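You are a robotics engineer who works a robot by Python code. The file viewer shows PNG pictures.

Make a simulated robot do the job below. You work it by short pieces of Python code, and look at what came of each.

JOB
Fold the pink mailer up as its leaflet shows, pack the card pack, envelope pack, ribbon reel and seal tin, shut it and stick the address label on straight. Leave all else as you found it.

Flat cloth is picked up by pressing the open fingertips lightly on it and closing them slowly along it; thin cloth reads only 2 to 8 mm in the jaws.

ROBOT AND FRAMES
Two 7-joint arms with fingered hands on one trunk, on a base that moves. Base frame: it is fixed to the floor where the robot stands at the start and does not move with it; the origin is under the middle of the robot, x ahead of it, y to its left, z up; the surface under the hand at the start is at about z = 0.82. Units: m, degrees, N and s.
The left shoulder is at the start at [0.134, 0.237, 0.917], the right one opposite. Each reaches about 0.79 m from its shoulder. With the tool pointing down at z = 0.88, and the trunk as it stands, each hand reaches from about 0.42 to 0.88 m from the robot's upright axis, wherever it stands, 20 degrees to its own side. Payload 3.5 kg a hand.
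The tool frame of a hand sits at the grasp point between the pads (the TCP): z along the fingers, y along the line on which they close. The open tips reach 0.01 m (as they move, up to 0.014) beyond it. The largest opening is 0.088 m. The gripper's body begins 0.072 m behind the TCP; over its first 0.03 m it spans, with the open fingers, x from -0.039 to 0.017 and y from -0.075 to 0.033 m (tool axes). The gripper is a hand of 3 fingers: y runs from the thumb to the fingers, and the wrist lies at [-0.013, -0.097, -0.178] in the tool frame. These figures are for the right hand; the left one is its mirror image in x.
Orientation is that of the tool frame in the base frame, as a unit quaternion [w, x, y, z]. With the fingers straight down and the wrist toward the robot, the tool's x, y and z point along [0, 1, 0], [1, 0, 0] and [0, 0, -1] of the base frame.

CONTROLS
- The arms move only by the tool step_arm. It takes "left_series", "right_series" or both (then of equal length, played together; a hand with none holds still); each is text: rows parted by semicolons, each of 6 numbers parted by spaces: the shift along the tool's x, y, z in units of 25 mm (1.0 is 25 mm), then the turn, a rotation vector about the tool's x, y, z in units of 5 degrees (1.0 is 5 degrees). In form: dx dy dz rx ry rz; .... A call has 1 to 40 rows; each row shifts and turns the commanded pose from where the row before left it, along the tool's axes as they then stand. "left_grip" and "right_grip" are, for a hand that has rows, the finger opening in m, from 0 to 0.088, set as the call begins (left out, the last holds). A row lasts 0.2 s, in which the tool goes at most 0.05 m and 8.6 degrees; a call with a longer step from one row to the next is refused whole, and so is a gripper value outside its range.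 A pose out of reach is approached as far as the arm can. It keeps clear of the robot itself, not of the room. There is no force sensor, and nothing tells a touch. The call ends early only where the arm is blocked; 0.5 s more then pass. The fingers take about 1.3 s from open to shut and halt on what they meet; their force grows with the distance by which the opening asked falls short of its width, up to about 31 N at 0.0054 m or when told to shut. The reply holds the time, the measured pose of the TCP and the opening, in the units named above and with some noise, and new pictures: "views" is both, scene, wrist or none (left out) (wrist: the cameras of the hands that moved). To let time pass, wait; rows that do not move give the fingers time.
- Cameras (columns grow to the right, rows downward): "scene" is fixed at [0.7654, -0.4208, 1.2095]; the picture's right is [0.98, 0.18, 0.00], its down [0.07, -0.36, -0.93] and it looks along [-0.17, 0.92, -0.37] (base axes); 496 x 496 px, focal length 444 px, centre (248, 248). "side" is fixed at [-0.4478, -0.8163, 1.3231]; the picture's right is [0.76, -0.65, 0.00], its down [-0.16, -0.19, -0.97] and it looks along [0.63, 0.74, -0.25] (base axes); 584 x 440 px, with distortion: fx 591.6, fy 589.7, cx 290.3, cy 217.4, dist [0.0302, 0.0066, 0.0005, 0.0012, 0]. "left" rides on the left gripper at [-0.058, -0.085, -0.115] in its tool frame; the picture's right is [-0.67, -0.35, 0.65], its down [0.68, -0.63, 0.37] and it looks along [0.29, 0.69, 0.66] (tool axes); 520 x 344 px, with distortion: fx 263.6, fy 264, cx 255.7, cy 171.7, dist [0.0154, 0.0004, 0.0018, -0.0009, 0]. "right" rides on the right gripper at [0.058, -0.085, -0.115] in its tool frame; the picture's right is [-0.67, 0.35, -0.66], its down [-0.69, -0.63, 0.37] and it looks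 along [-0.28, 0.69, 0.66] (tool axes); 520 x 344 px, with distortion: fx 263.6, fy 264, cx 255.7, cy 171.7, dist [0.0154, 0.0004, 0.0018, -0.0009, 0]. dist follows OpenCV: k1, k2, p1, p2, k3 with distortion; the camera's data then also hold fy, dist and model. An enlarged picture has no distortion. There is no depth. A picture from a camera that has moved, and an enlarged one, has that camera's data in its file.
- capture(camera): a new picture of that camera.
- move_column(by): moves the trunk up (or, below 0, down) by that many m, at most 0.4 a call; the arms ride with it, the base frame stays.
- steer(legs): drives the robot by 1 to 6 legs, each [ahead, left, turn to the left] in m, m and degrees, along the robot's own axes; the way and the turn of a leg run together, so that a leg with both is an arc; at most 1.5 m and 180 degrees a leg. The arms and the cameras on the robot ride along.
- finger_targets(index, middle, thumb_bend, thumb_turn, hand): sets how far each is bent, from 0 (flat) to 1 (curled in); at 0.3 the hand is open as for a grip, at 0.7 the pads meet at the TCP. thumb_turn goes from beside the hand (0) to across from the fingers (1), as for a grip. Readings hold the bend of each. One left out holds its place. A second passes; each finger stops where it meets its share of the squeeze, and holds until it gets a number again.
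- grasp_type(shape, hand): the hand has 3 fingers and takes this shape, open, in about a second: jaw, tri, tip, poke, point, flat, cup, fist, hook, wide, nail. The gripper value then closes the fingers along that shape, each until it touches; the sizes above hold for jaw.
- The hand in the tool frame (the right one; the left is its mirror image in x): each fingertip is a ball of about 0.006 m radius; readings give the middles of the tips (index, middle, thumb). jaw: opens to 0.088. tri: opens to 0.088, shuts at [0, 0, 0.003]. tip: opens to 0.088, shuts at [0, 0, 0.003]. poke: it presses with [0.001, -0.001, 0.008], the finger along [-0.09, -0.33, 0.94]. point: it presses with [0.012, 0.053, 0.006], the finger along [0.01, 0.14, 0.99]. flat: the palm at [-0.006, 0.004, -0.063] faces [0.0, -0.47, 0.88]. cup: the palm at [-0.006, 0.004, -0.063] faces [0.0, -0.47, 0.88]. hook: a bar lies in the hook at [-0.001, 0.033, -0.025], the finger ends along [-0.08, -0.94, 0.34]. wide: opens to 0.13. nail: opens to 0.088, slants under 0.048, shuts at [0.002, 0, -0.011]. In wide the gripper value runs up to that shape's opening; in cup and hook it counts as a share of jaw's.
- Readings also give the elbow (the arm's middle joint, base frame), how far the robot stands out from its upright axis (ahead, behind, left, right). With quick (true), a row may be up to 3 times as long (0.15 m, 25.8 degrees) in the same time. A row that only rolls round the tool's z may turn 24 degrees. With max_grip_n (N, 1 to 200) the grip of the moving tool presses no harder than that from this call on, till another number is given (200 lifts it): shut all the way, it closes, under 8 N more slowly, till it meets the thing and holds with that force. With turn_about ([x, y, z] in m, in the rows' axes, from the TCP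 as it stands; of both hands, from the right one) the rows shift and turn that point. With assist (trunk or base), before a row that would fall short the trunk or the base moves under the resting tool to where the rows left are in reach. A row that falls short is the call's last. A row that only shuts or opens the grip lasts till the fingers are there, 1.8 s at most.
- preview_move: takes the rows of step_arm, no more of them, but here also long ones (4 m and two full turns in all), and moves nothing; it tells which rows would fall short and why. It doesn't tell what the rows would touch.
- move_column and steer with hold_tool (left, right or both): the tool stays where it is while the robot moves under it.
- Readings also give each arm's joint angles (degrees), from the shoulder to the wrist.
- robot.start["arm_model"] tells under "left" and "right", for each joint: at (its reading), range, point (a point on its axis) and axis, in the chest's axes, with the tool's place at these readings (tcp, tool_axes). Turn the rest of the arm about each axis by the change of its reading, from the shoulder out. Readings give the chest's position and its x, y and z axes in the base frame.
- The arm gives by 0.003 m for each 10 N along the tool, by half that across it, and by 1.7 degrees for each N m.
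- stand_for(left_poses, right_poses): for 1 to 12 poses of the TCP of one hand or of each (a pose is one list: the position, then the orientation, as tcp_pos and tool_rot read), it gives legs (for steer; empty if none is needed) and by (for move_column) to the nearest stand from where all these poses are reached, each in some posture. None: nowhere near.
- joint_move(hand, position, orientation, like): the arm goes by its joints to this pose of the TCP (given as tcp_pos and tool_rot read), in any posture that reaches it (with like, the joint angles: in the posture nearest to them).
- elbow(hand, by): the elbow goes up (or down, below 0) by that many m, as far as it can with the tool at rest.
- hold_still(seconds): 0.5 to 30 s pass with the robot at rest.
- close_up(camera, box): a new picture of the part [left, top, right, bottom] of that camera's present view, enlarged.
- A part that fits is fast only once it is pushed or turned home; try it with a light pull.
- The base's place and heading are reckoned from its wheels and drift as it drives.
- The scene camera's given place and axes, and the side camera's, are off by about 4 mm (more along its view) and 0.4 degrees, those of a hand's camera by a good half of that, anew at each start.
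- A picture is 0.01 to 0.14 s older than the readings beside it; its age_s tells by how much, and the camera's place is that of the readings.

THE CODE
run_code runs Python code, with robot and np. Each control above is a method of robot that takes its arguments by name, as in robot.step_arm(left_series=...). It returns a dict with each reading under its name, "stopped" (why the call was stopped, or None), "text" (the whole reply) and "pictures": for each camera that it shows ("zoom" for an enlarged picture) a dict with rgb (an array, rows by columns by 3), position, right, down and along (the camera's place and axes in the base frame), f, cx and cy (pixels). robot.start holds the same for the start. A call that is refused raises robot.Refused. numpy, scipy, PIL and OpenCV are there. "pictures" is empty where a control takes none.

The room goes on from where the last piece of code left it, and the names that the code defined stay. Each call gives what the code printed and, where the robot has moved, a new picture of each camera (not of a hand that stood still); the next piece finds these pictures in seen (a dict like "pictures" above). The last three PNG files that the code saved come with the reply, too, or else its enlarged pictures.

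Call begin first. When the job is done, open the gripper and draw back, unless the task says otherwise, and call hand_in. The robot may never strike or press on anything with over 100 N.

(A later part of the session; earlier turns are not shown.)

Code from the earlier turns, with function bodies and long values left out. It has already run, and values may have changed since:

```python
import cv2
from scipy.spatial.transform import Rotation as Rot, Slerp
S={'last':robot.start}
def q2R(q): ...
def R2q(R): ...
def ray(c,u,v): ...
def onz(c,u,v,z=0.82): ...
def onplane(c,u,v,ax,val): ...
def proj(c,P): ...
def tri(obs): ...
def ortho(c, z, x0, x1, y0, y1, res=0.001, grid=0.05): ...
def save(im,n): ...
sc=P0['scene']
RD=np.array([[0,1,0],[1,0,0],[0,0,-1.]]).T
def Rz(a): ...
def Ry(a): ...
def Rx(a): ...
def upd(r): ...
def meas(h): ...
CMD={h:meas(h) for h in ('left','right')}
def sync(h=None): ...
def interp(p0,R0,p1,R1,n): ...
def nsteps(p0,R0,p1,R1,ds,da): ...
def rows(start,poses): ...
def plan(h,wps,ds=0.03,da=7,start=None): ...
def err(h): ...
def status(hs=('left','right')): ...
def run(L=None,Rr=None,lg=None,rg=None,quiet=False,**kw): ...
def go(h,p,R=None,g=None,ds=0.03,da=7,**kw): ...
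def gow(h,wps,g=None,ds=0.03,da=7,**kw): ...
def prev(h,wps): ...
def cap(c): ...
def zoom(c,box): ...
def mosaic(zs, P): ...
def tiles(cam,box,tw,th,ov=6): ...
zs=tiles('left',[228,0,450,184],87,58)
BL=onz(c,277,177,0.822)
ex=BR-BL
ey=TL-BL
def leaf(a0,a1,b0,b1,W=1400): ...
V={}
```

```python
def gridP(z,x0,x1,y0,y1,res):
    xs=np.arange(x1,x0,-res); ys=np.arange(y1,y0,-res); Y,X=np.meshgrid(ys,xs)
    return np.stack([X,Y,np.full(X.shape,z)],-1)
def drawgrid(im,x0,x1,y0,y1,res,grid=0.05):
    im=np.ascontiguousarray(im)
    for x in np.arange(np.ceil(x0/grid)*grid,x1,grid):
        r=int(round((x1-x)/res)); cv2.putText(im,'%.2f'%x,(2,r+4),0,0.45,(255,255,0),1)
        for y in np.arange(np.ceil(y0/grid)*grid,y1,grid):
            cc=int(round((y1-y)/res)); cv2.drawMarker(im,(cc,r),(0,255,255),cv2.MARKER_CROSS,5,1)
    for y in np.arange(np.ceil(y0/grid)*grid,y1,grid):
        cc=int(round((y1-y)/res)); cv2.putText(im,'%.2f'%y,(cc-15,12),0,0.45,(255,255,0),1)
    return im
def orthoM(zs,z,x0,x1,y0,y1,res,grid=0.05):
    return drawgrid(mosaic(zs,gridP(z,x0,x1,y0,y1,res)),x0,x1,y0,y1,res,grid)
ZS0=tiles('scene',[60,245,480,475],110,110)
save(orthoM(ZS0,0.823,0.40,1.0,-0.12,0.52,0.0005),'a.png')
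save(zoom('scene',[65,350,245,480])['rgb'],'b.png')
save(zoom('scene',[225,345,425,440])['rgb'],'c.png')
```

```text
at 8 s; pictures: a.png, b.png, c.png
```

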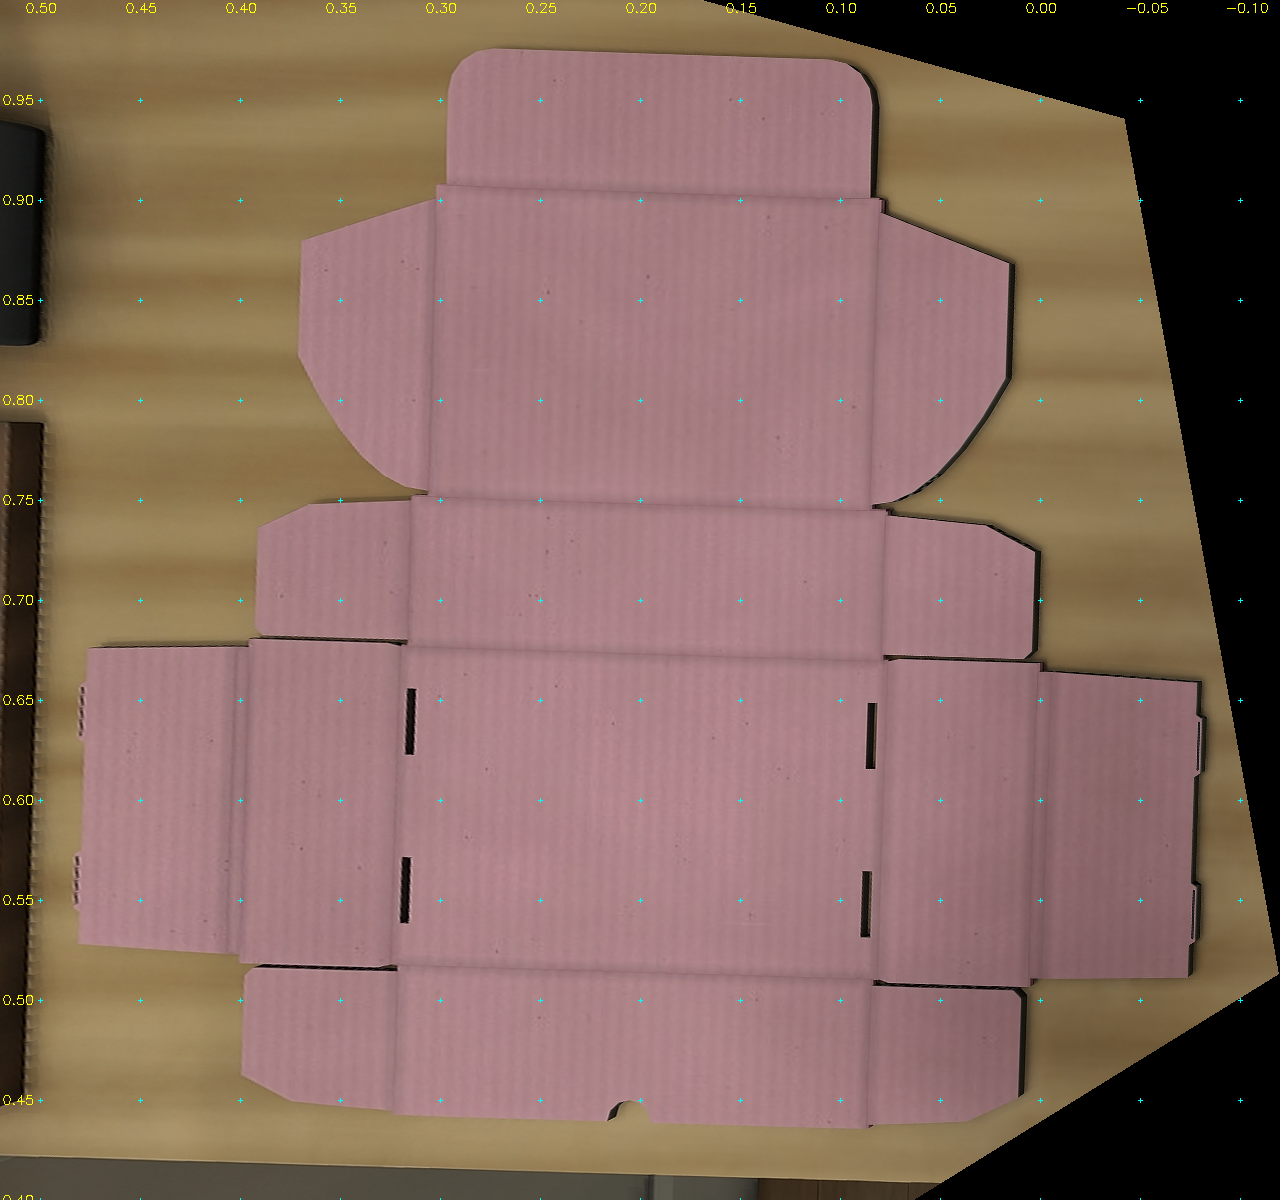

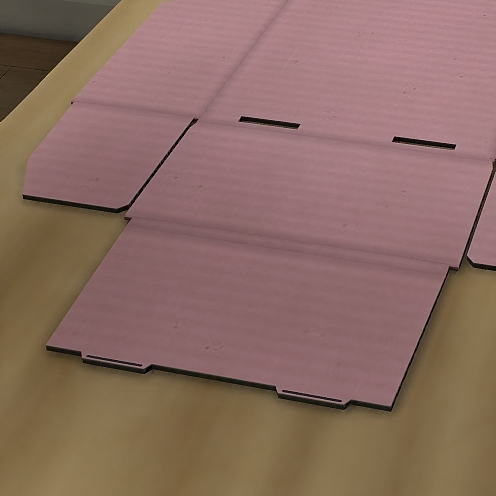

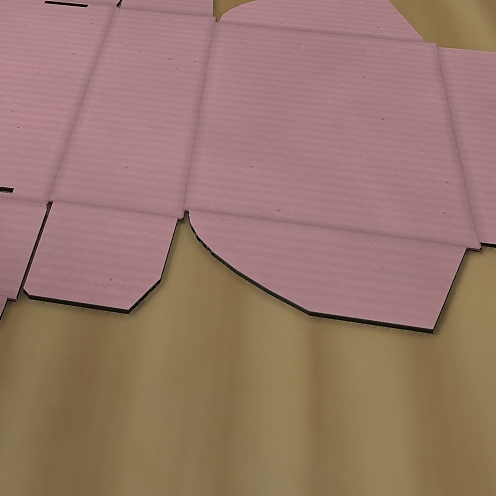

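```python
L=plan('left',[([0.45,0.50,1.05],RD)])
Rr=plan('right',[([0.66,-0.08,1.0],RD)])
run(L,Rr)
def zoomP(cam,P,size,c=None):
    c=c or (sc if cam=='scene' else cap(cam))
    u,v=proj(c,np.array(P,float))[0]; H,W=c['rgb'].shape[:2]
    w=size; h=size*H/W
    l=min(max(u-w/2,0),W-w); t=min(max(v-h/2,0),H-h)
    return zoom(cam,[l,t,l+w,t+h])
ims=[]
for sh,g in (('jaw',0.0),('nail',0.045),('nail',0.0),('poke',None),('point',None),('flat',None)):
    upd(robot.grasp_type(shape=sh,hand='right'))
    if g is not None: run(Rr=[CMD['right']],rg=g,quiet=True)
    print(sh,g,S['last']['right_bend'],S['last']['right_fingertips'],S['last']['right_width'])
    z=zoomP('scene',[0.65,-0.08,1.05],240); ims.append(z['rgb'])
save(np.vstack([np.hstack(ims[:3]),np.hstack(ims[3:])]),'a.png')
```

```text
left p [0.4499 0.5004 1.0517] err mm [-0.1  0.4  1.7] deg [ 0.2 -0.1 -0.1] w 0.0875 q [-41.6, 103.3, 121.7, 84.8, 146.4, -133.5, 57.8] elb [0.1741, 0.5236, 1.0004]
right p [ 0.6608 -0.0804  1.0006] err mm [ 0.8 -0.4  0.6] deg [ 0.   0.2 -0.1] w 0.0874 q [147.9, 55.4, -83.0, 81.3, -123.8, 104.2, -154.5] elb [0.4057, -0.3249, 1.0916]
clock 11.3 trunk [-0.025, 0.43] base [0.0005, 0.0015, -0.0]
jaw 0.0 [0.7, 0.71, 0.7, 1.0] [[0.0048, 0.0024, 0.0041], [-0.0088, 0.0012, 0.003], [0.0001, -0.0051, 0.0032]] 0.0001
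nail 0.045 [0.57, 0.93, 0.38, 1.0] [[-0.0003, 0.0282, -0.0108], [-0.0079, -0.0027, -0.0404], [0.0005, -0.0284, -0.011]] 0.0448
nail 0.0 [0.75, 0.93, 0.55, 1.0] [[0.0039, 0.0036, -0.0092], [-0.0079, -0.0027, -0.0404], [0.0024, -0.0058, -0.0111]] 0.0
poke None [0.7, 0.9, 1.0, 0.94] [[0.0018, 0.0029, 0.0032], [-0.0081, -0.0024, -0.0363], [0.0091, 0.0023, -0.032]] 0.0
point None [0.28, 0.96, 0.99, 0.68] [[0.0116, 0.0499, 0.0021], [-0.0075, -0.0054, -0.0445], [0.0148, 0.0293, -0.0229]] 0.0
flat None [0.03, 0.07, 0.34, 0.22] [[0.0091, 0.0768, -0.0164], [-0.0091, 0.0829, -0.0087], [0.0352, 0.0464, -0.0391]] 0.0
at 27 s; pictures: scene, right, left, side, a.png
```

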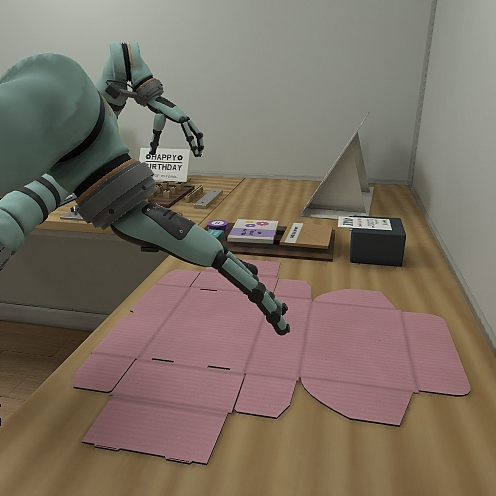

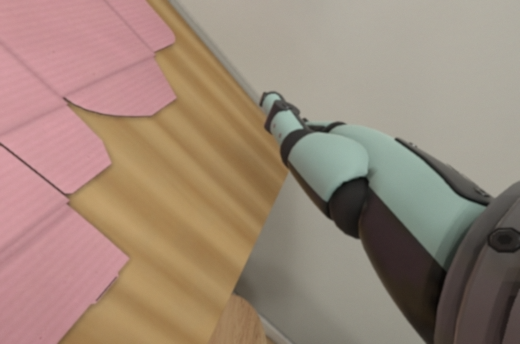

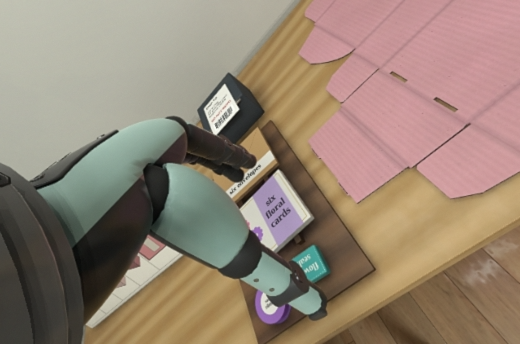

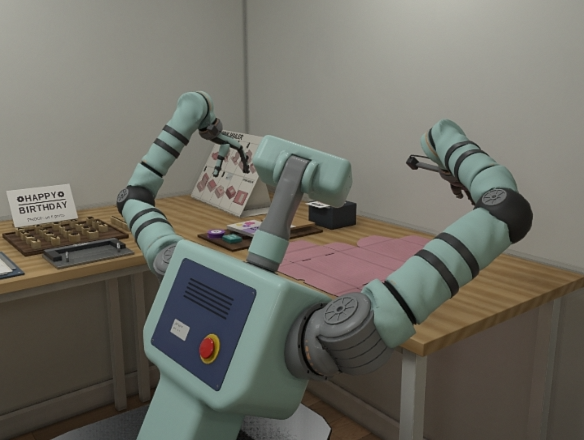

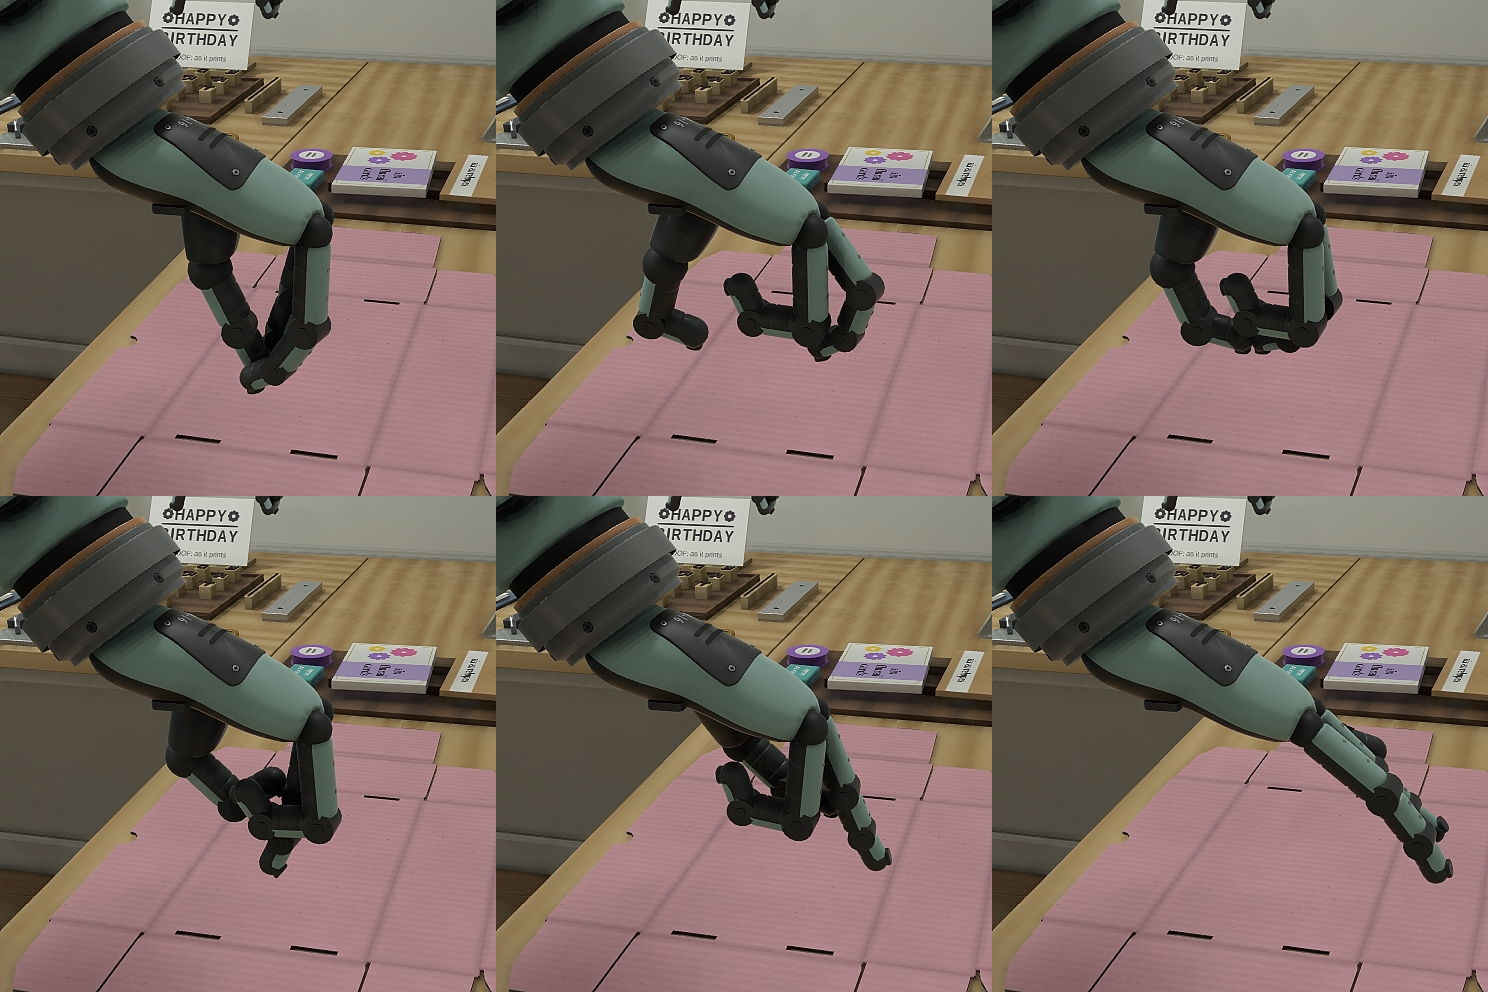

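```python
p=np.array([0.68,-0.10,1.0])
d=p+np.array([0,0,0.04])-sc['position']; d/=np.linalg.norm(d)
x=d; y=np.cross([0,0,-1.],x); y/=np.linalg.norm(y); z=np.cross(x,y)
Rs=np.stack([x,y,z],1); print(Rs)
r=prev('right',[(p,Rs)])
go('right',p,Rs)
def toolview(h,zs,x=0,y0=-0.13,y1=0.11,z0=-0.16,z1=0.03,res=0.0003,grid=0.02):
    p,R=meas(h)
    Y,Z=np.meshgrid(np.arange(y0,y1,res),np.arange(z0,z1,res))
    P=p+x*R[:,0]+Y[...,None]*R[:,1]+Z[...,None]*R[:,2]
    im=np.ascontiguousarray(mosaic(zs,P))
    for yy in np.arange(np.ceil(y0/grid)*grid,y1,grid):
        cv2.putText(im,'%d'%round(yy*1000),(int((yy-y0)/res)-8,12),0,0.4,(255,255,0),1)
        for zz in np.arange(np.ceil(z0/grid)*grid,z1,grid):
            cv2.drawMarker(im,(int(round((yy-y0)/res)),int(round((zz-z0)/res))),(0,255,255),cv2.MARKER_CROSS,5,1)
    for zz in np.arange(np.ceil(z0/grid)*grid,z1,grid): cv2.putText(im,'%d'%round(zz*1000),(2,int((zz-z0)/res)+4),0,0.4,(255,255,0),1)
    return im
ims=[]
for sh,g in (('jaw',0.088),('jaw',0.0),('nail',0.045),('point',None)):
    upd(robot.grasp_type(shape=sh,hand='right'))
    if g is not None: run(Rr=[CMD['right']],rg=g,quiet=True)
    print(sh,g,S['last']['right_bend'],S['last']['right_fingertips'],S['last']['right_width'])
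    zz=[zoomP('scene',p+Rs@np.array([0,-0.02,-0.07]),320),zoomP('scene',p+Rs@np.array([0,0.0,-0.02]),180)]
    ims.append(toolview('right',zz))
save(np.vstack([np.hstack(ims[:2]),np.hstack(ims[2:])]),'a.png')
```

```text
[[-0.2291  0.9663  0.117 ]
 [ 0.8607  0.2573 -0.4394]
 [-0.4547  0.     -0.8906]]
every row is in reach
right fingertips at the last pose, as now bent (base frame): [[0.75, -0.066, 1.011], [0.759, -0.084, 1.012], [0.712, -0.042, 1.019]]
right p [ 0.6795 -0.1009  0.9996] err mm [-0.5 -0.9 -0.4] deg [-0.   0.1  0.2] w 0.0805 q [164.9, 47.6, -113.5, 78.5, -110.6, 89.3, -172.2] elb [0.3716, -0.2768, 1.1475]
clock 29.1 trunk [-0.025, 0.43] base [0.0005, 0.0015, -0.0]
jaw 0.088 [0.31, 0.3, 0.12, 0.97] [[0.005, 0.0497, 0.0018], [-0.0083, 0.0502, 0.0032], [0.0005, -0.0499, 0.0017]] 0.0836
jaw 0.0 [0.7, 0.71, 0.7, 1.0] [[0.0051, 0.0016, 0.0037], [-0.0093, 0.0016, 0.0025], [-0.0009, -0.0062, 0.003]] 0.0001
nail 0.045 [0.57, 0.93, 0.38, 1.0] [[0.0009, 0.0277, -0.0107], [-0.0088, -0.0033, -0.0403], [0.0008, -0.0287, -0.0113]] 0.0439
point None [0.28, 0.96, 0.97, 0.62] [[0.0123, 0.0537, -0.0008], [-0.0079, -0.0068, -0.0433], [0.0153, 0.0278, -0.0211]] 0.0
at 39 s; pictures: scene, right, side, a.png
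```

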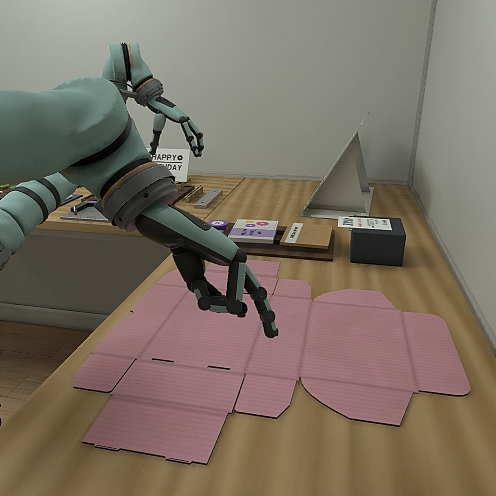

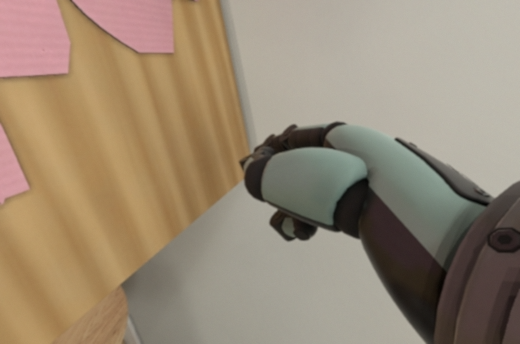

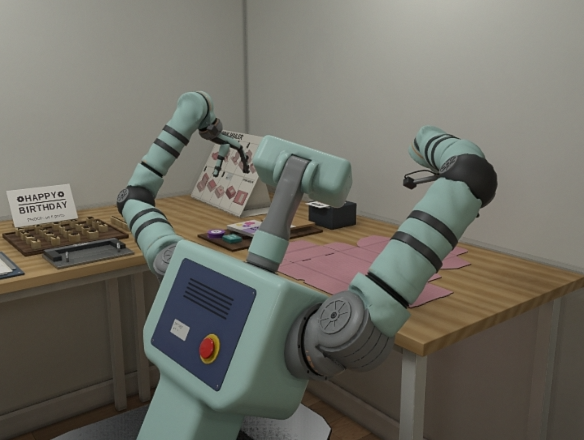

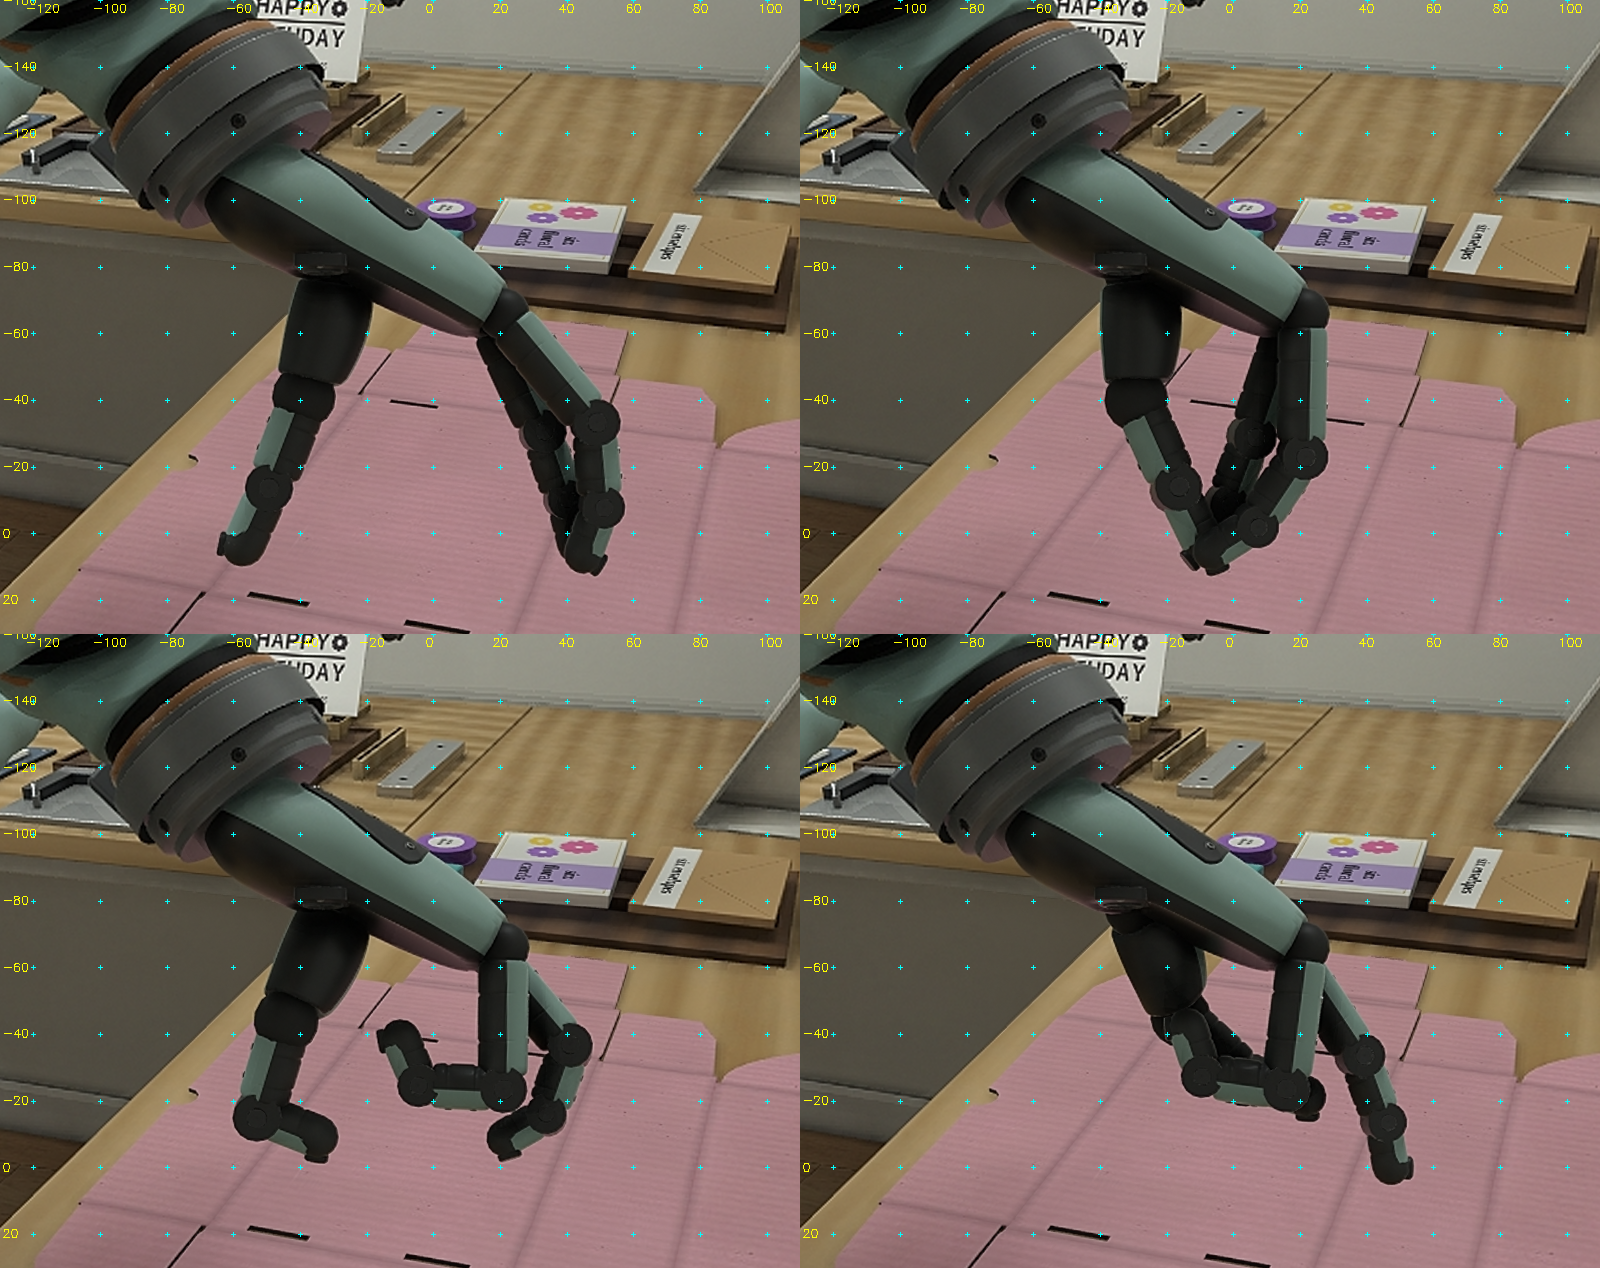

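```python
from scipy.optimize import least_squares
AM=robot.start['arm_model']
def rotm(a,t):
    a=np.asarray(a,float); a=a/np.linalg.norm(a); K=np.array([[0,-a[2],a[1]],[a[2],0,-a[0]],[-a[1],a[0],0]])
    return np.eye(3)+np.sin(t)*K+(1-np.cos(t))*K@K
def chest():
    r=S['last']; return np.array(r['chest position']), np.array(r['chest axes']).T
def fk(h,q,ch=None):
    m=AM[h]; cp,cR=ch or chest(); R=cR.copy(); t=cp.copy(); pts=[]; axs=[]
    for i in range(7):
        p=np.array(m['point'][i]); a=np.array(m['axis'][i]); pts.append(R@p+t); axs.append(R@a)
        Ri=rotm(a,np.radians(q[i]-m['at'][i])); t=t+R@(p-Ri@p); R=R@Ri
    return R@np.array(m['tcp'])+t, R@np.array(m['tool_axes']).T, np.array(pts), np.array(axs)
def ik(h,p,R,q0,ch=None,it=80):
    lim=np.array(AM[h]['range'],float); q=np.clip(np.array(q0,float),lim[:,0],lim[:,1])
    for k in range(it):
        pp,RR,pts,axs=fk(h,q,ch)
        e=np.r_[p-pp,0.2*Rot.from_matrix(R@RR.T).as_rotvec()]
        if np.linalg.norm(e)<3e-4: break
        J=np.vstack([np.cross(axs,pp-pts).T,0.2*axs.T])
        for _ in range(2):
            dq=J.T@np.linalg.solve(J@J.T+1e-4*np.eye(6),e)
            bad=((q<=lim[:,0]+1e-6)&(dq<0))|((q>=lim[:,1]-1e-6)&(dq>0))
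            if not bad.any(): break
            J[:,bad]=0
        dq=np.degrees(dq); dq*=min(1,20/np.abs(dq).max())
        q=np.clip(q+dq,lim[:,0],lim[:,1])
    return q,np.linalg.norm(e)
def iks(h,p,R,n=25,ch=None,seed=0):
    rng=np.random.default_rng(seed); lim=np.array(AM[h]['range'],float); out=[]
    for k in range(n):
        q,e=ik(h,np.array(p,float),R,rng.uniform(lim[:,0],lim[:,1]),ch)
        if e<1e-3: out.append((float(np.minimum(q-lim[:,0],lim[:,1]-q).min()),q,fk(h,q,ch)[2][3]))
    out.sort(key=lambda t:-t[0]); return out
for h in ('left','right'):
    print(fk(h,S['last'][h+'_joint angles'])[0],meas(h)[0])
upd(robot.grasp_type(shape='jaw',hand='right'))
go('right',[0.52,-0.12,1.03],RD)
CH={0:chest()}
for k in (1,2,3):
    r=upd(robot.move_column(by=0.08)); sync(); CH[k]=chest()
    print(r['stopped'],r['chest position'],r['chest axes'][0],r['stands out'],r['left_tcp_pos'],r['right_tcp_pos'],r['trunk travel left (down, up)'])
```

```text
[0.4455 0.4981 1.0563] [0.4499 0.5004 1.0517]
[ 0.676  -0.1025  1.0042] [ 0.6799 -0.1008  0.9993]
right p [ 0.5182 -0.1206  1.03  ] err mm [-1.8 -0.6  0. ] deg [-0.2 -0.2 -0.2] w 0.081 q [159.2, 72.1, -80.1, 109.2, -119.6, 117.5, -148.2] elb [0.3417, -0.3937, 1.1116]
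clock 42.3 trunk [-0.025, 0.43] base [0.0005, 0.0015, -0.0]
None [0.0698, 0.0016, 1.0155] [0.948, -0.0004, -0.3182] [0.586, 0.24, 0.592, 0.45] [0.4511, 0.5007, 1.1302] [0.5225, -0.1218, 1.109] [-0.105, 0.35]
None [0.0306, 0.0022, 1.1058] [0.9809, -0.0002, -0.1943] [0.585, 0.23, 0.586, 0.444] [0.4518, 0.5005, 1.2106] [0.5216, -0.1215, 1.1891] [-0.185, 0.27]
None [0.0006, 0.0015, 1.1889] [0.9952, -0.0001, -0.0981] [0.584, 0.23, 0.568, 0.436] [0.4491, 0.4995, 1.29] [0.5209, -0.1207, 1.2675] [-0.265, 0.19]
at 48 s; pictures: scene, right, left, side
```

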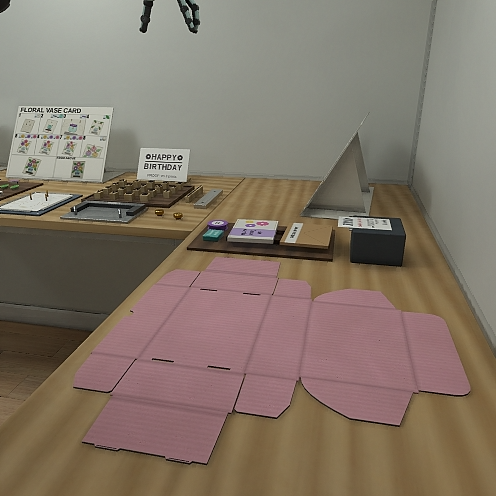

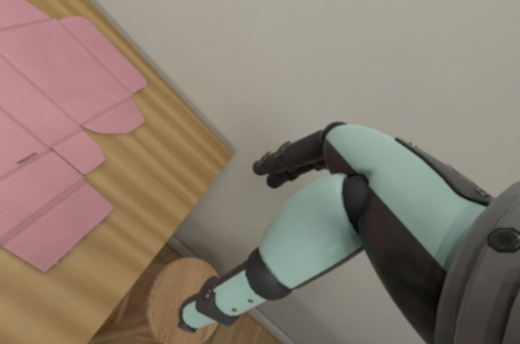

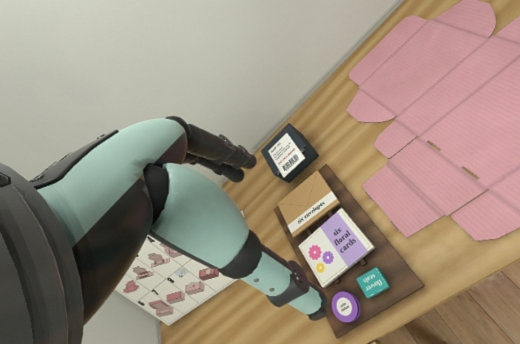

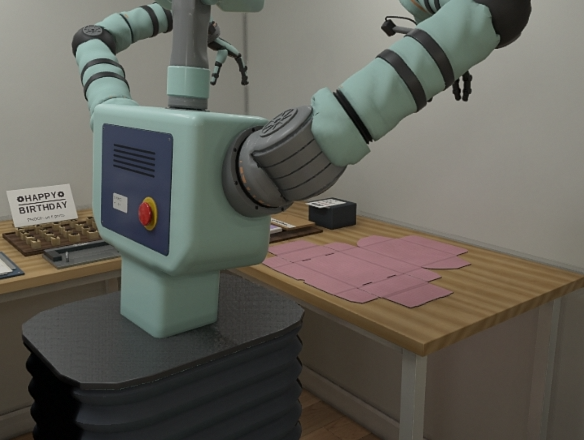

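```python
def ORI(yaw,pitch=0,roll=0):
    # yaw: heading of tool y ; pitch>0 : tool y tips upward (fingers reach forward); roll about heading axis
    return Rz(yaw)@Rx(roll)@Ry(-pitch)@RD
for xb in (0.58,0.50):
  keys=[('front',[xb-0.13,0,0.83],ORI(0,10)),('front2',[xb-0.03,0,0.89],ORI(0,10)),('side',[xb,-0.25,0.83],ORI(90,10)),('roll',[xb,-0.11,0.87],ORI(90,0)),('roll2',[xb,-0.09,0.96],ORI(90,0)),
      ('back',[xb+0.15,-0.22,0.84],ORI(100,20)),('back2',[xb+0.12,-0.16,0.89],ORI(120,20)),('lid',[xb+0.08,-0.15,1.0],ORI(70,40)),('tuck',[xb+0.08,0,1.12],ORI(30,20))]
  for k in CH:
    out=[]
    for n,p,R in keys:
        s=iks('right',p,R,8,CH[k])
        out.append('%s %s'%(n,'%d/%.2f'%(s[0][0],s[0][2][2]) if s else '--'))
    print(xb,k,' | '.join(out))
```

```text
0.58 0 front 7/1.04 | front2 17/1.06 | side 49/0.85 | roll 48/0.88 | roll2 43/0.95 | back -- | back2 -- | lid 32/0.83 | tuck 3/1.03
0.58 1 front 1/1.12 | front2 6/1.10 | side 55/0.91 | roll 42/0.93 | roll2 47/1.00 | back -- | back2 -- | lid 18/0.88 | tuck 10/1.26
0.58 2 front 4/1.22 | front2 8/1.18 | side 48/0.97 | roll 37/0.99 | roll2 43/1.04 | back -- | back2 -- | lid 61/1.01 | tuck 11/1.18
0.58 3 front 3/1.25 | front2 3/1.21 | side -- | roll 37/1.06 | roll2 40/1.10 | back -- | back2 -- | lid 37/1.09 | tuck 35/1.32
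0.5 0 front 0/1.04 | front2 14/1.09 | side 33/0.80 | roll 30/0.83 | roll2 40/0.95 | back 39/0.87 | back2 25/0.92 | lid 31/0.80 | tuck 9/1.10
0.5 1 front 2/1.14 | front2 2/1.11 | side 42/0.86 | roll 35/0.92 | roll2 39/0.99 | back 33/0.97 | back2 27/1.01 | lid 16/0.84 | tuck 19/1.15
0.5 2 front 5/1.23 | front2 6/1.22 | side 52/0.95 | roll 36/0.96 | roll2 45/1.02 | back -- | back2 -- | lid 53/0.99 | tuck 25/1.20
0.5 3 front 2/1.26 | front2 4/1.27 | side 49/1.01 | roll 33/1.01 | roll2 39/1.06 | back -- | back2 -- | lid 66/1.04 | tuck 28/1.33
at 48 s; pictures: none, as the robot has not moved
```

```python
xb=0.52
keys=[('front',[0.46,0.0,0.83],ORI(10,10)),('front',[0.46,0.0,0.83],ORI(35,10)),('press',[0.59,0.0,0.83],ORI(45,0)),('side',[xb,-0.25,0.83],ORI(90,10)),('roll',[xb,-0.11,0.87],ORI(90,0)),
      ('back',[xb+0.15,-0.22,0.84],ORI(90,20)),('back2',[xb+0.12,-0.16,0.89],ORI(110,20)),('lid',[xb+0.08,-0.15,1.0],ORI(70,40)),('tuck',[xb+0.08,0,1.12],ORI(30,20))]
for n,p,R in keys:
    s=iks('right',p,R,24,CH[1]); print(n,len(s))
    for m,q,e in s[:5]: print('   ',int(m),np.round(q),np.round(e,2))
```

```text
front 7
    11 [ 145.   34. -120.  132.   70.  -75.  156.] [ 0.38 -0.22  1.2 ]
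    8 [  67.   22.  -47.  132.   80. -156.  131.] [ 0.37 -0.27  0.83]
    7 [  75.   29.  -54.  132.  143.  147. -164.] [ 0.39 -0.29  0.87]
    6 [ 50.   2. -34. 131. 101. 157. 144.] [ 0.29 -0.19  0.76]
    4 [  53.    5.  -36.  131.   63. -160.  107.] [ 0.3  -0.21  0.76]
front 7
    11 [  43.   -7.  -19.  132.   56. -139.   54.] [ 0.25 -0.16  0.74]
    11 [  47.    4.  -23.  133.   63. -137.   64.] [ 0.28 -0.21  0.75]
    9 [ 138.   47. -120.  134.   46.  -56.  130.] [ 0.38 -0.29  1.18]
    1 [ 110.   54.  -91.  135. -162.   75. -113.] [ 0.4  -0.36  1.07]
    0 [ 101.   53.  -80.  135. -164.   82. -122.] [ 0.4  -0.36  1.03]
press 11
    39 [  68.   16.  -20.   96.   76. -116.   44.] [ 0.37 -0.25  0.84]
    12 [  65.  -11.    5.   96.   58. -133.   28.] [ 0.33 -0.13  0.81]
    11 [  65.  -12.    7.   96.   56. -134.   27.] [ 0.33 -0.12  0.81]
    10 [  65.  -13.    7.   96.   55. -134.   26.] [ 0.32 -0.12  0.81]
    4 [  96.   46.  -69.   98. -130.   69. -167.] [ 0.41 -0.34  1.  ]
side 17
    47 [  48.   56.   -5.   96. -114.  114.   87.] [ 0.28 -0.46  0.87]
    47 [ 56.  75. -30.  97. -84.  88.  91.] [ 0.27 -0.5   0.96]
    23 [  48.   53.   -2.   96.  140. -119.  -14.] [ 0.29 -0.45  0.86]
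    22 [  48.   46.    4.   96.  141. -129.   -7.] [ 0.29 -0.43  0.84]
    15 [ 57.  76. -32.  97. 148. -86. -39.] [ 0.27 -0.5   0.96]
roll 12
    40 [  71.   50.  -27.  103. -120.  106.  116.] [ 0.36 -0.4   0.92]
    35 [  66.   36.  -13.  103.  129. -128.   15.] [ 0.36 -0.35  0.87]
    24 [104.  70. -79. 105. 140. -64. -24.] [ 0.35 -0.43  1.07]
    12 [  65.   32.   -9.  103. -151.  136.   98.] [ 0.36 -0.34  0.85]
    7 [  64.   23.   -1.  103.  139. -157.   34.] [ 0.36 -0.3   0.83]
back 17
    37 [ 87.  51. -53.  40. -80. 103.  62.] [ 0.4  -0.37  0.98]
    37 [  82.   45.  -31.   39. -103.  112.   61.] [ 0.4  -0.36  0.95]
    33 [  80.   36.   -2.   39.  131. -127.  -36.] [ 0.4  -0.34  0.93]
    27 [ 108.   52. -119.   40.  -19.   95.   47.] [ 0.41 -0.36  1.05]
    22 [  81.   28.   22.   39.  117. -142.  -28.] [ 0.41 -0.31  0.92]
back2 17
    32 [ 99.  44. -64.  35. -82. 122.  45.] [ 0.42 -0.33  1.01]
    32 [ 96.  42. -51.  34. -96. 127.  45.] [ 0.42 -0.32  1.  ]
    28 [ 114.   44. -118.   35.  -33.  116.   34.] [ 0.42 -0.31  1.06]
    23 [  91.   36.  -22.   34. -131.  141.   40.] [ 0.42 -0.31  0.98]
    15 [ 117.   42. -132.   35.  -22.  117.   30.] [ 0.42 -0.3   1.07]
lid 18
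    45 [  66.   26.   20.   95.  118. -112.    6.] [ 0.37 -0.32  0.85]
    38 [ 124.   83. -109.   97.    5.   42.   75.] [ 0.3  -0.46  1.13]
    35 [ 63.  52.  -6.  95. 128. -75. -12.] [ 0.34 -0.43  0.9 ]
    26 [ 132.   81. -120.   97.   13.   44.   67.] [ 0.3  -0.45  1.15]
    16 [  69.   19.   26.   96. -147.  123.  105.] [ 0.38 -0.28  0.85]
tuck 12
    49 [ 106.   37.  -29.   95.   91. -111.   72.] [ 0.43 -0.29  1.05]
    49 [ 111.   45.  -41.   95.   94. -100.   72.] [ 0.41 -0.31  1.09]
    16 [ 125.   54.  -63.   95. -128.   80. -156.] [ 0.38 -0.34  1.15]
    16 [ 125.   54.  -63.   95. -128.   80. -156.] [ 0.38 -0.34  1.15]
    14 [ 100.   -0.   10.   94.   71. -149.   63.] [ 0.41 -0.13  0.98]
at 48 s; pictures: none, as the robot has not moved
```

```python
r=upd(robot.move_column(by=-0.15)); sync(); print(r['chest position'],r['trunk travel left (down, up)'])
CMD['left']=(CMD['left'][0],RD); CMD['right']=(CMD['right'][0],RD)
def tips(h):
    p,R=meas(h); return p+np.array(S['last'][h+'_fingertips'])@R.T
def avgtips(h,n=3):
    out=[]
    for i in range(n):
        r=robot.hold_still(seconds=0.5); upd(r); out.append(tips(h))
    return np.mean(out,0)
upd(robot.grasp_type(shape='jaw',hand='right'))
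run(Rr=[CMD['right']],rg=0.088,quiet=True)
CAL=[]
for p,yaw in (([0.56,-0.10,0.87],0),([0.72,-0.10,0.87],0),([0.70,0.08,0.87],10),([0.55,0.10,0.87],10),([0.62,0.22,0.88],20),([0.62,0.05,1.02],10),([0.70,-0.05,1.0],0)):
    ok=go('right',p,ORI(yaw),quiet=True)
    if not ok: break
    t=avgtips('right',2); z=zoomP('scene',t[2],83); c=cap('right')
    CAL.append((t,z,c,meas('right'))); print(t[2],S['last']['right_joint angles'],S['last']['right_elbow'])
ims=[]
for t,z,c,m in CAL:
    u,v=proj(z,t[2])[0]; im=np.ascontiguousarray(z['rgb']).copy(); rad=0.006*z['f']/((t[2]-z['position'])@z['along'])
    cv2.circle(im,(int(u),int(v)),int(rad),(0,255,0),1); ims.append(im[98:398,98:398]); print(round(u-98),round(v-98),round(rad))
while len(ims)<8: ims.append(np.zeros_like(ims[0]))
save(np.vstack([np.hstack(ims[:4]),np.hstack(ims[4:])]),'a.png')
```

```text
[0.0612, 0.0005, 1.0283] [-0.115, 0.34]
[ 0.5114 -0.1003  0.8659] [115.4, 60.4, -92.4, 116.7, -142.1, 83.4, -113.8] [0.3735, -0.3767, 1.1196]
[ 0.6722 -0.0981  0.8656] [111.4, 44.1, -89.7, 70.8, -127.0, 69.3, -139.0] [0.4124, -0.3097, 1.0872]
[0.6522 0.0716 0.8674] [115.9, 17.9, -88.6, 49.8, -122.9, 69.2, -144.5] [0.4175, -0.1711, 1.0731]
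[0.502  0.092  0.8678] [122.3, 27.7, -90.7, 92.9, -136.7, 83.4, -114.6] [0.414, -0.209, 1.115]
[0.5695 0.1953 0.8763] [121.8, 2.6, -86.1, 45.1, -123.3, 72.6, -143.8] [0.388, -0.089, 1.0754]
[0.5638 0.0326 1.0173] [131.8, 37.9, -85.5, 79.8, -121.0, 87.8, -141.0] [0.3921, -0.2497, 1.178]
[ 0.6421 -0.0596  0.9978] [126.4, 43.7, -88.9, 70.5, -120.8, 83.9, -146.1] [0.3984, -0.2849, 1.1548]
155 152 34
153 153 36
154 152 27
154 152 25
150 151 22
154 154 31
152 154 37
at 85 s; pictures: scene, right, left, side, a.png
```

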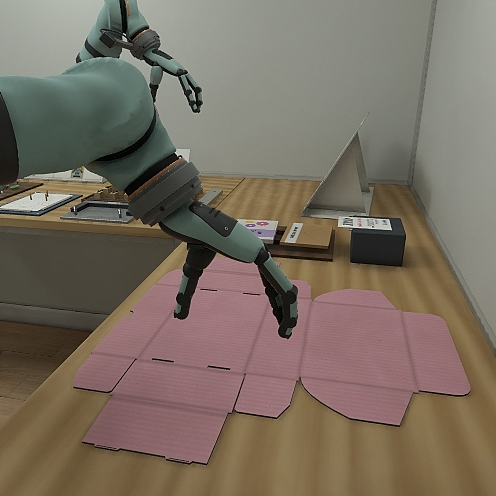

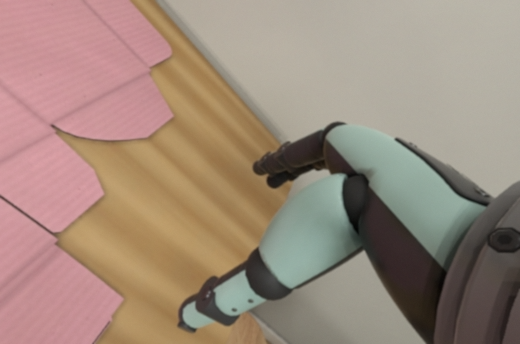

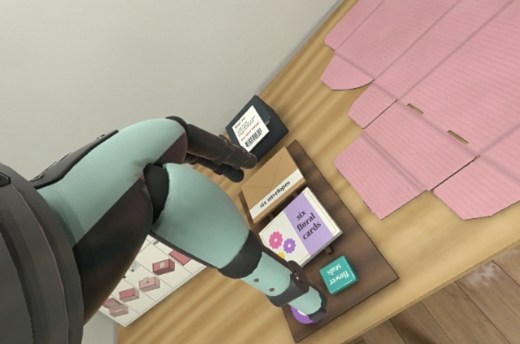

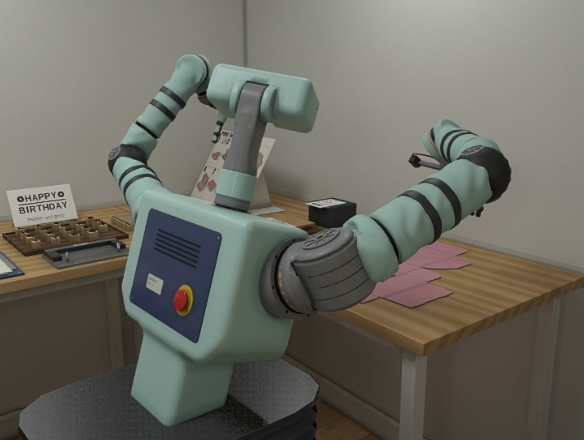

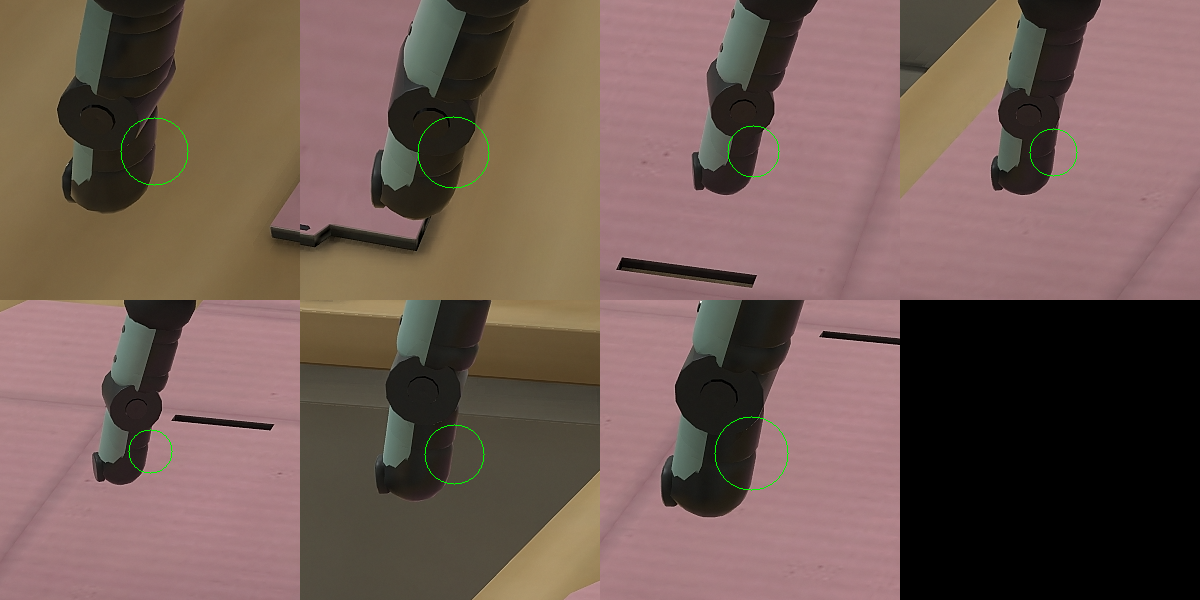

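```python
obs=[(110,174),(117,183),(124,168),(126,169),(123,163),(115,168),(109,177)]
def corr(c,x):
    R=Rot.from_rotvec(x[3:]).as_matrix(); d=dict(c)
    d['position']=np.array(c['position'])+x[:3]
    for k in ('right','down','along'): d[k]=R@np.array(c[k])
    return d
def res(x):
    out=[]
    for (t,z,c,m),o in zip(CAL,obs):
        zz=corr(z,x); s=((t[2]-z['position'])@z['along'])/z['f']
        out+=list((proj(zz,t[2])[0]-98-np.array(o))*s/0.0005)
    return np.r_[out,x[:3]/0.005,x[3:]/np.radians(0.4)]
f=least_squares(res,np.zeros(6)); XS=f.x; print(XS[:3]*1000,np.degrees(XS[3:]),np.round(f.fun[:-6]*0.5,1))
_cap=cap; _zoom=zoom
XH={'left':np.zeros(6),'right':np.zeros(6)}
def fix(cam,c):
    if cam=='scene': return corr(c,XS)
    if cam in XH:
        p,R=meas(cam); x=XH[cam]; return corr(c,np.r_[R@x[:3],R@x[3:]])
    return c
def cap(cam): return fix(cam,robot.capture(camera=cam)['pictures'][cam])
def zoom(cam,box): return fix(cam,robot.close_up(camera=cam,box=[int(b) for b in box])['pictures']['zoom'])
sc0=robot.start['pictures']['scene']; sc=corr(sc0,XS)
# features of the blank from the right hand camera, several poses
HV=[]
for p,R in (([0.56,-0.02,1.0],ORI(35)),([0.60,0.05,0.96],ORI(60)),([0.58,0.0,0.98],ORI(80,-10))):
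    if not go('right',p,R): break
    upd(robot.hold_still(seconds=0.5))
    HV.append((robot.capture(camera='right')['pictures']['right'],meas('right')))
ims=[ortho(c,0.822,0.42,0.80,-0.02,0.42,0.0008) for c,m in HV]
ims.append(orthoM([corr(z,XS) for z in ZS0],0.822,0.42,0.80,-0.02,0.42,0.0008))
save(np.vstack([np.hstack(ims[:2]),np.hstack(ims[2:])]),'a.png')
```

```text
[5.0573 5.1425 1.6494] [-0.0276  0.0389 -0.0863] [ 0.1  0.7 -0.5 -0.5  0.1  0.  -0.7 -0.4  0.4  0.1  0.4  0.4  0.2 -0.3]
right p [ 0.5532 -0.0298  0.9976] err mm [-6.8 -9.8 -2.4] deg [ 0.1 -0.1 -0.9] w 0.081 q [121.1, 58.6, -77.3, 105.4, -114.6, 76.0, -156.2] elb [0.3717, -0.3609, 1.1546]
clock 89.0 trunk [-0.115, 0.34] base [0.0005, 0.0015, -0.0]
right p [0.5774 0.0104 0.974 ] err mm [-22.6 -39.6  14. ] deg [  0.    0.  -11.2] w 0.081 q [121.3, 50.5, -87.5, 93.5, -98.8, 58.7, -172.1] elb [0.3805, -0.3246, 1.1705]
clock 92.5 trunk [-0.119, 0.335] base [0.0005, 0.0015, -0.0]
right p [0.5752 0.0085 0.9757] err mm [-4.8  8.5 -4.3] deg [  9.1  -4.4 -31.2] w 0.081 q [122.2, 50.0, -91.9, 93.4, -95.9, 54.4, -171.2] elb [0.3753, -0.3199, 1.1883]
clock 95.2 trunk [-0.132, 0.322] base [0.0005, 0.0015, -0.0]
at 97 s; pictures: scene, right, side, a.png
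```

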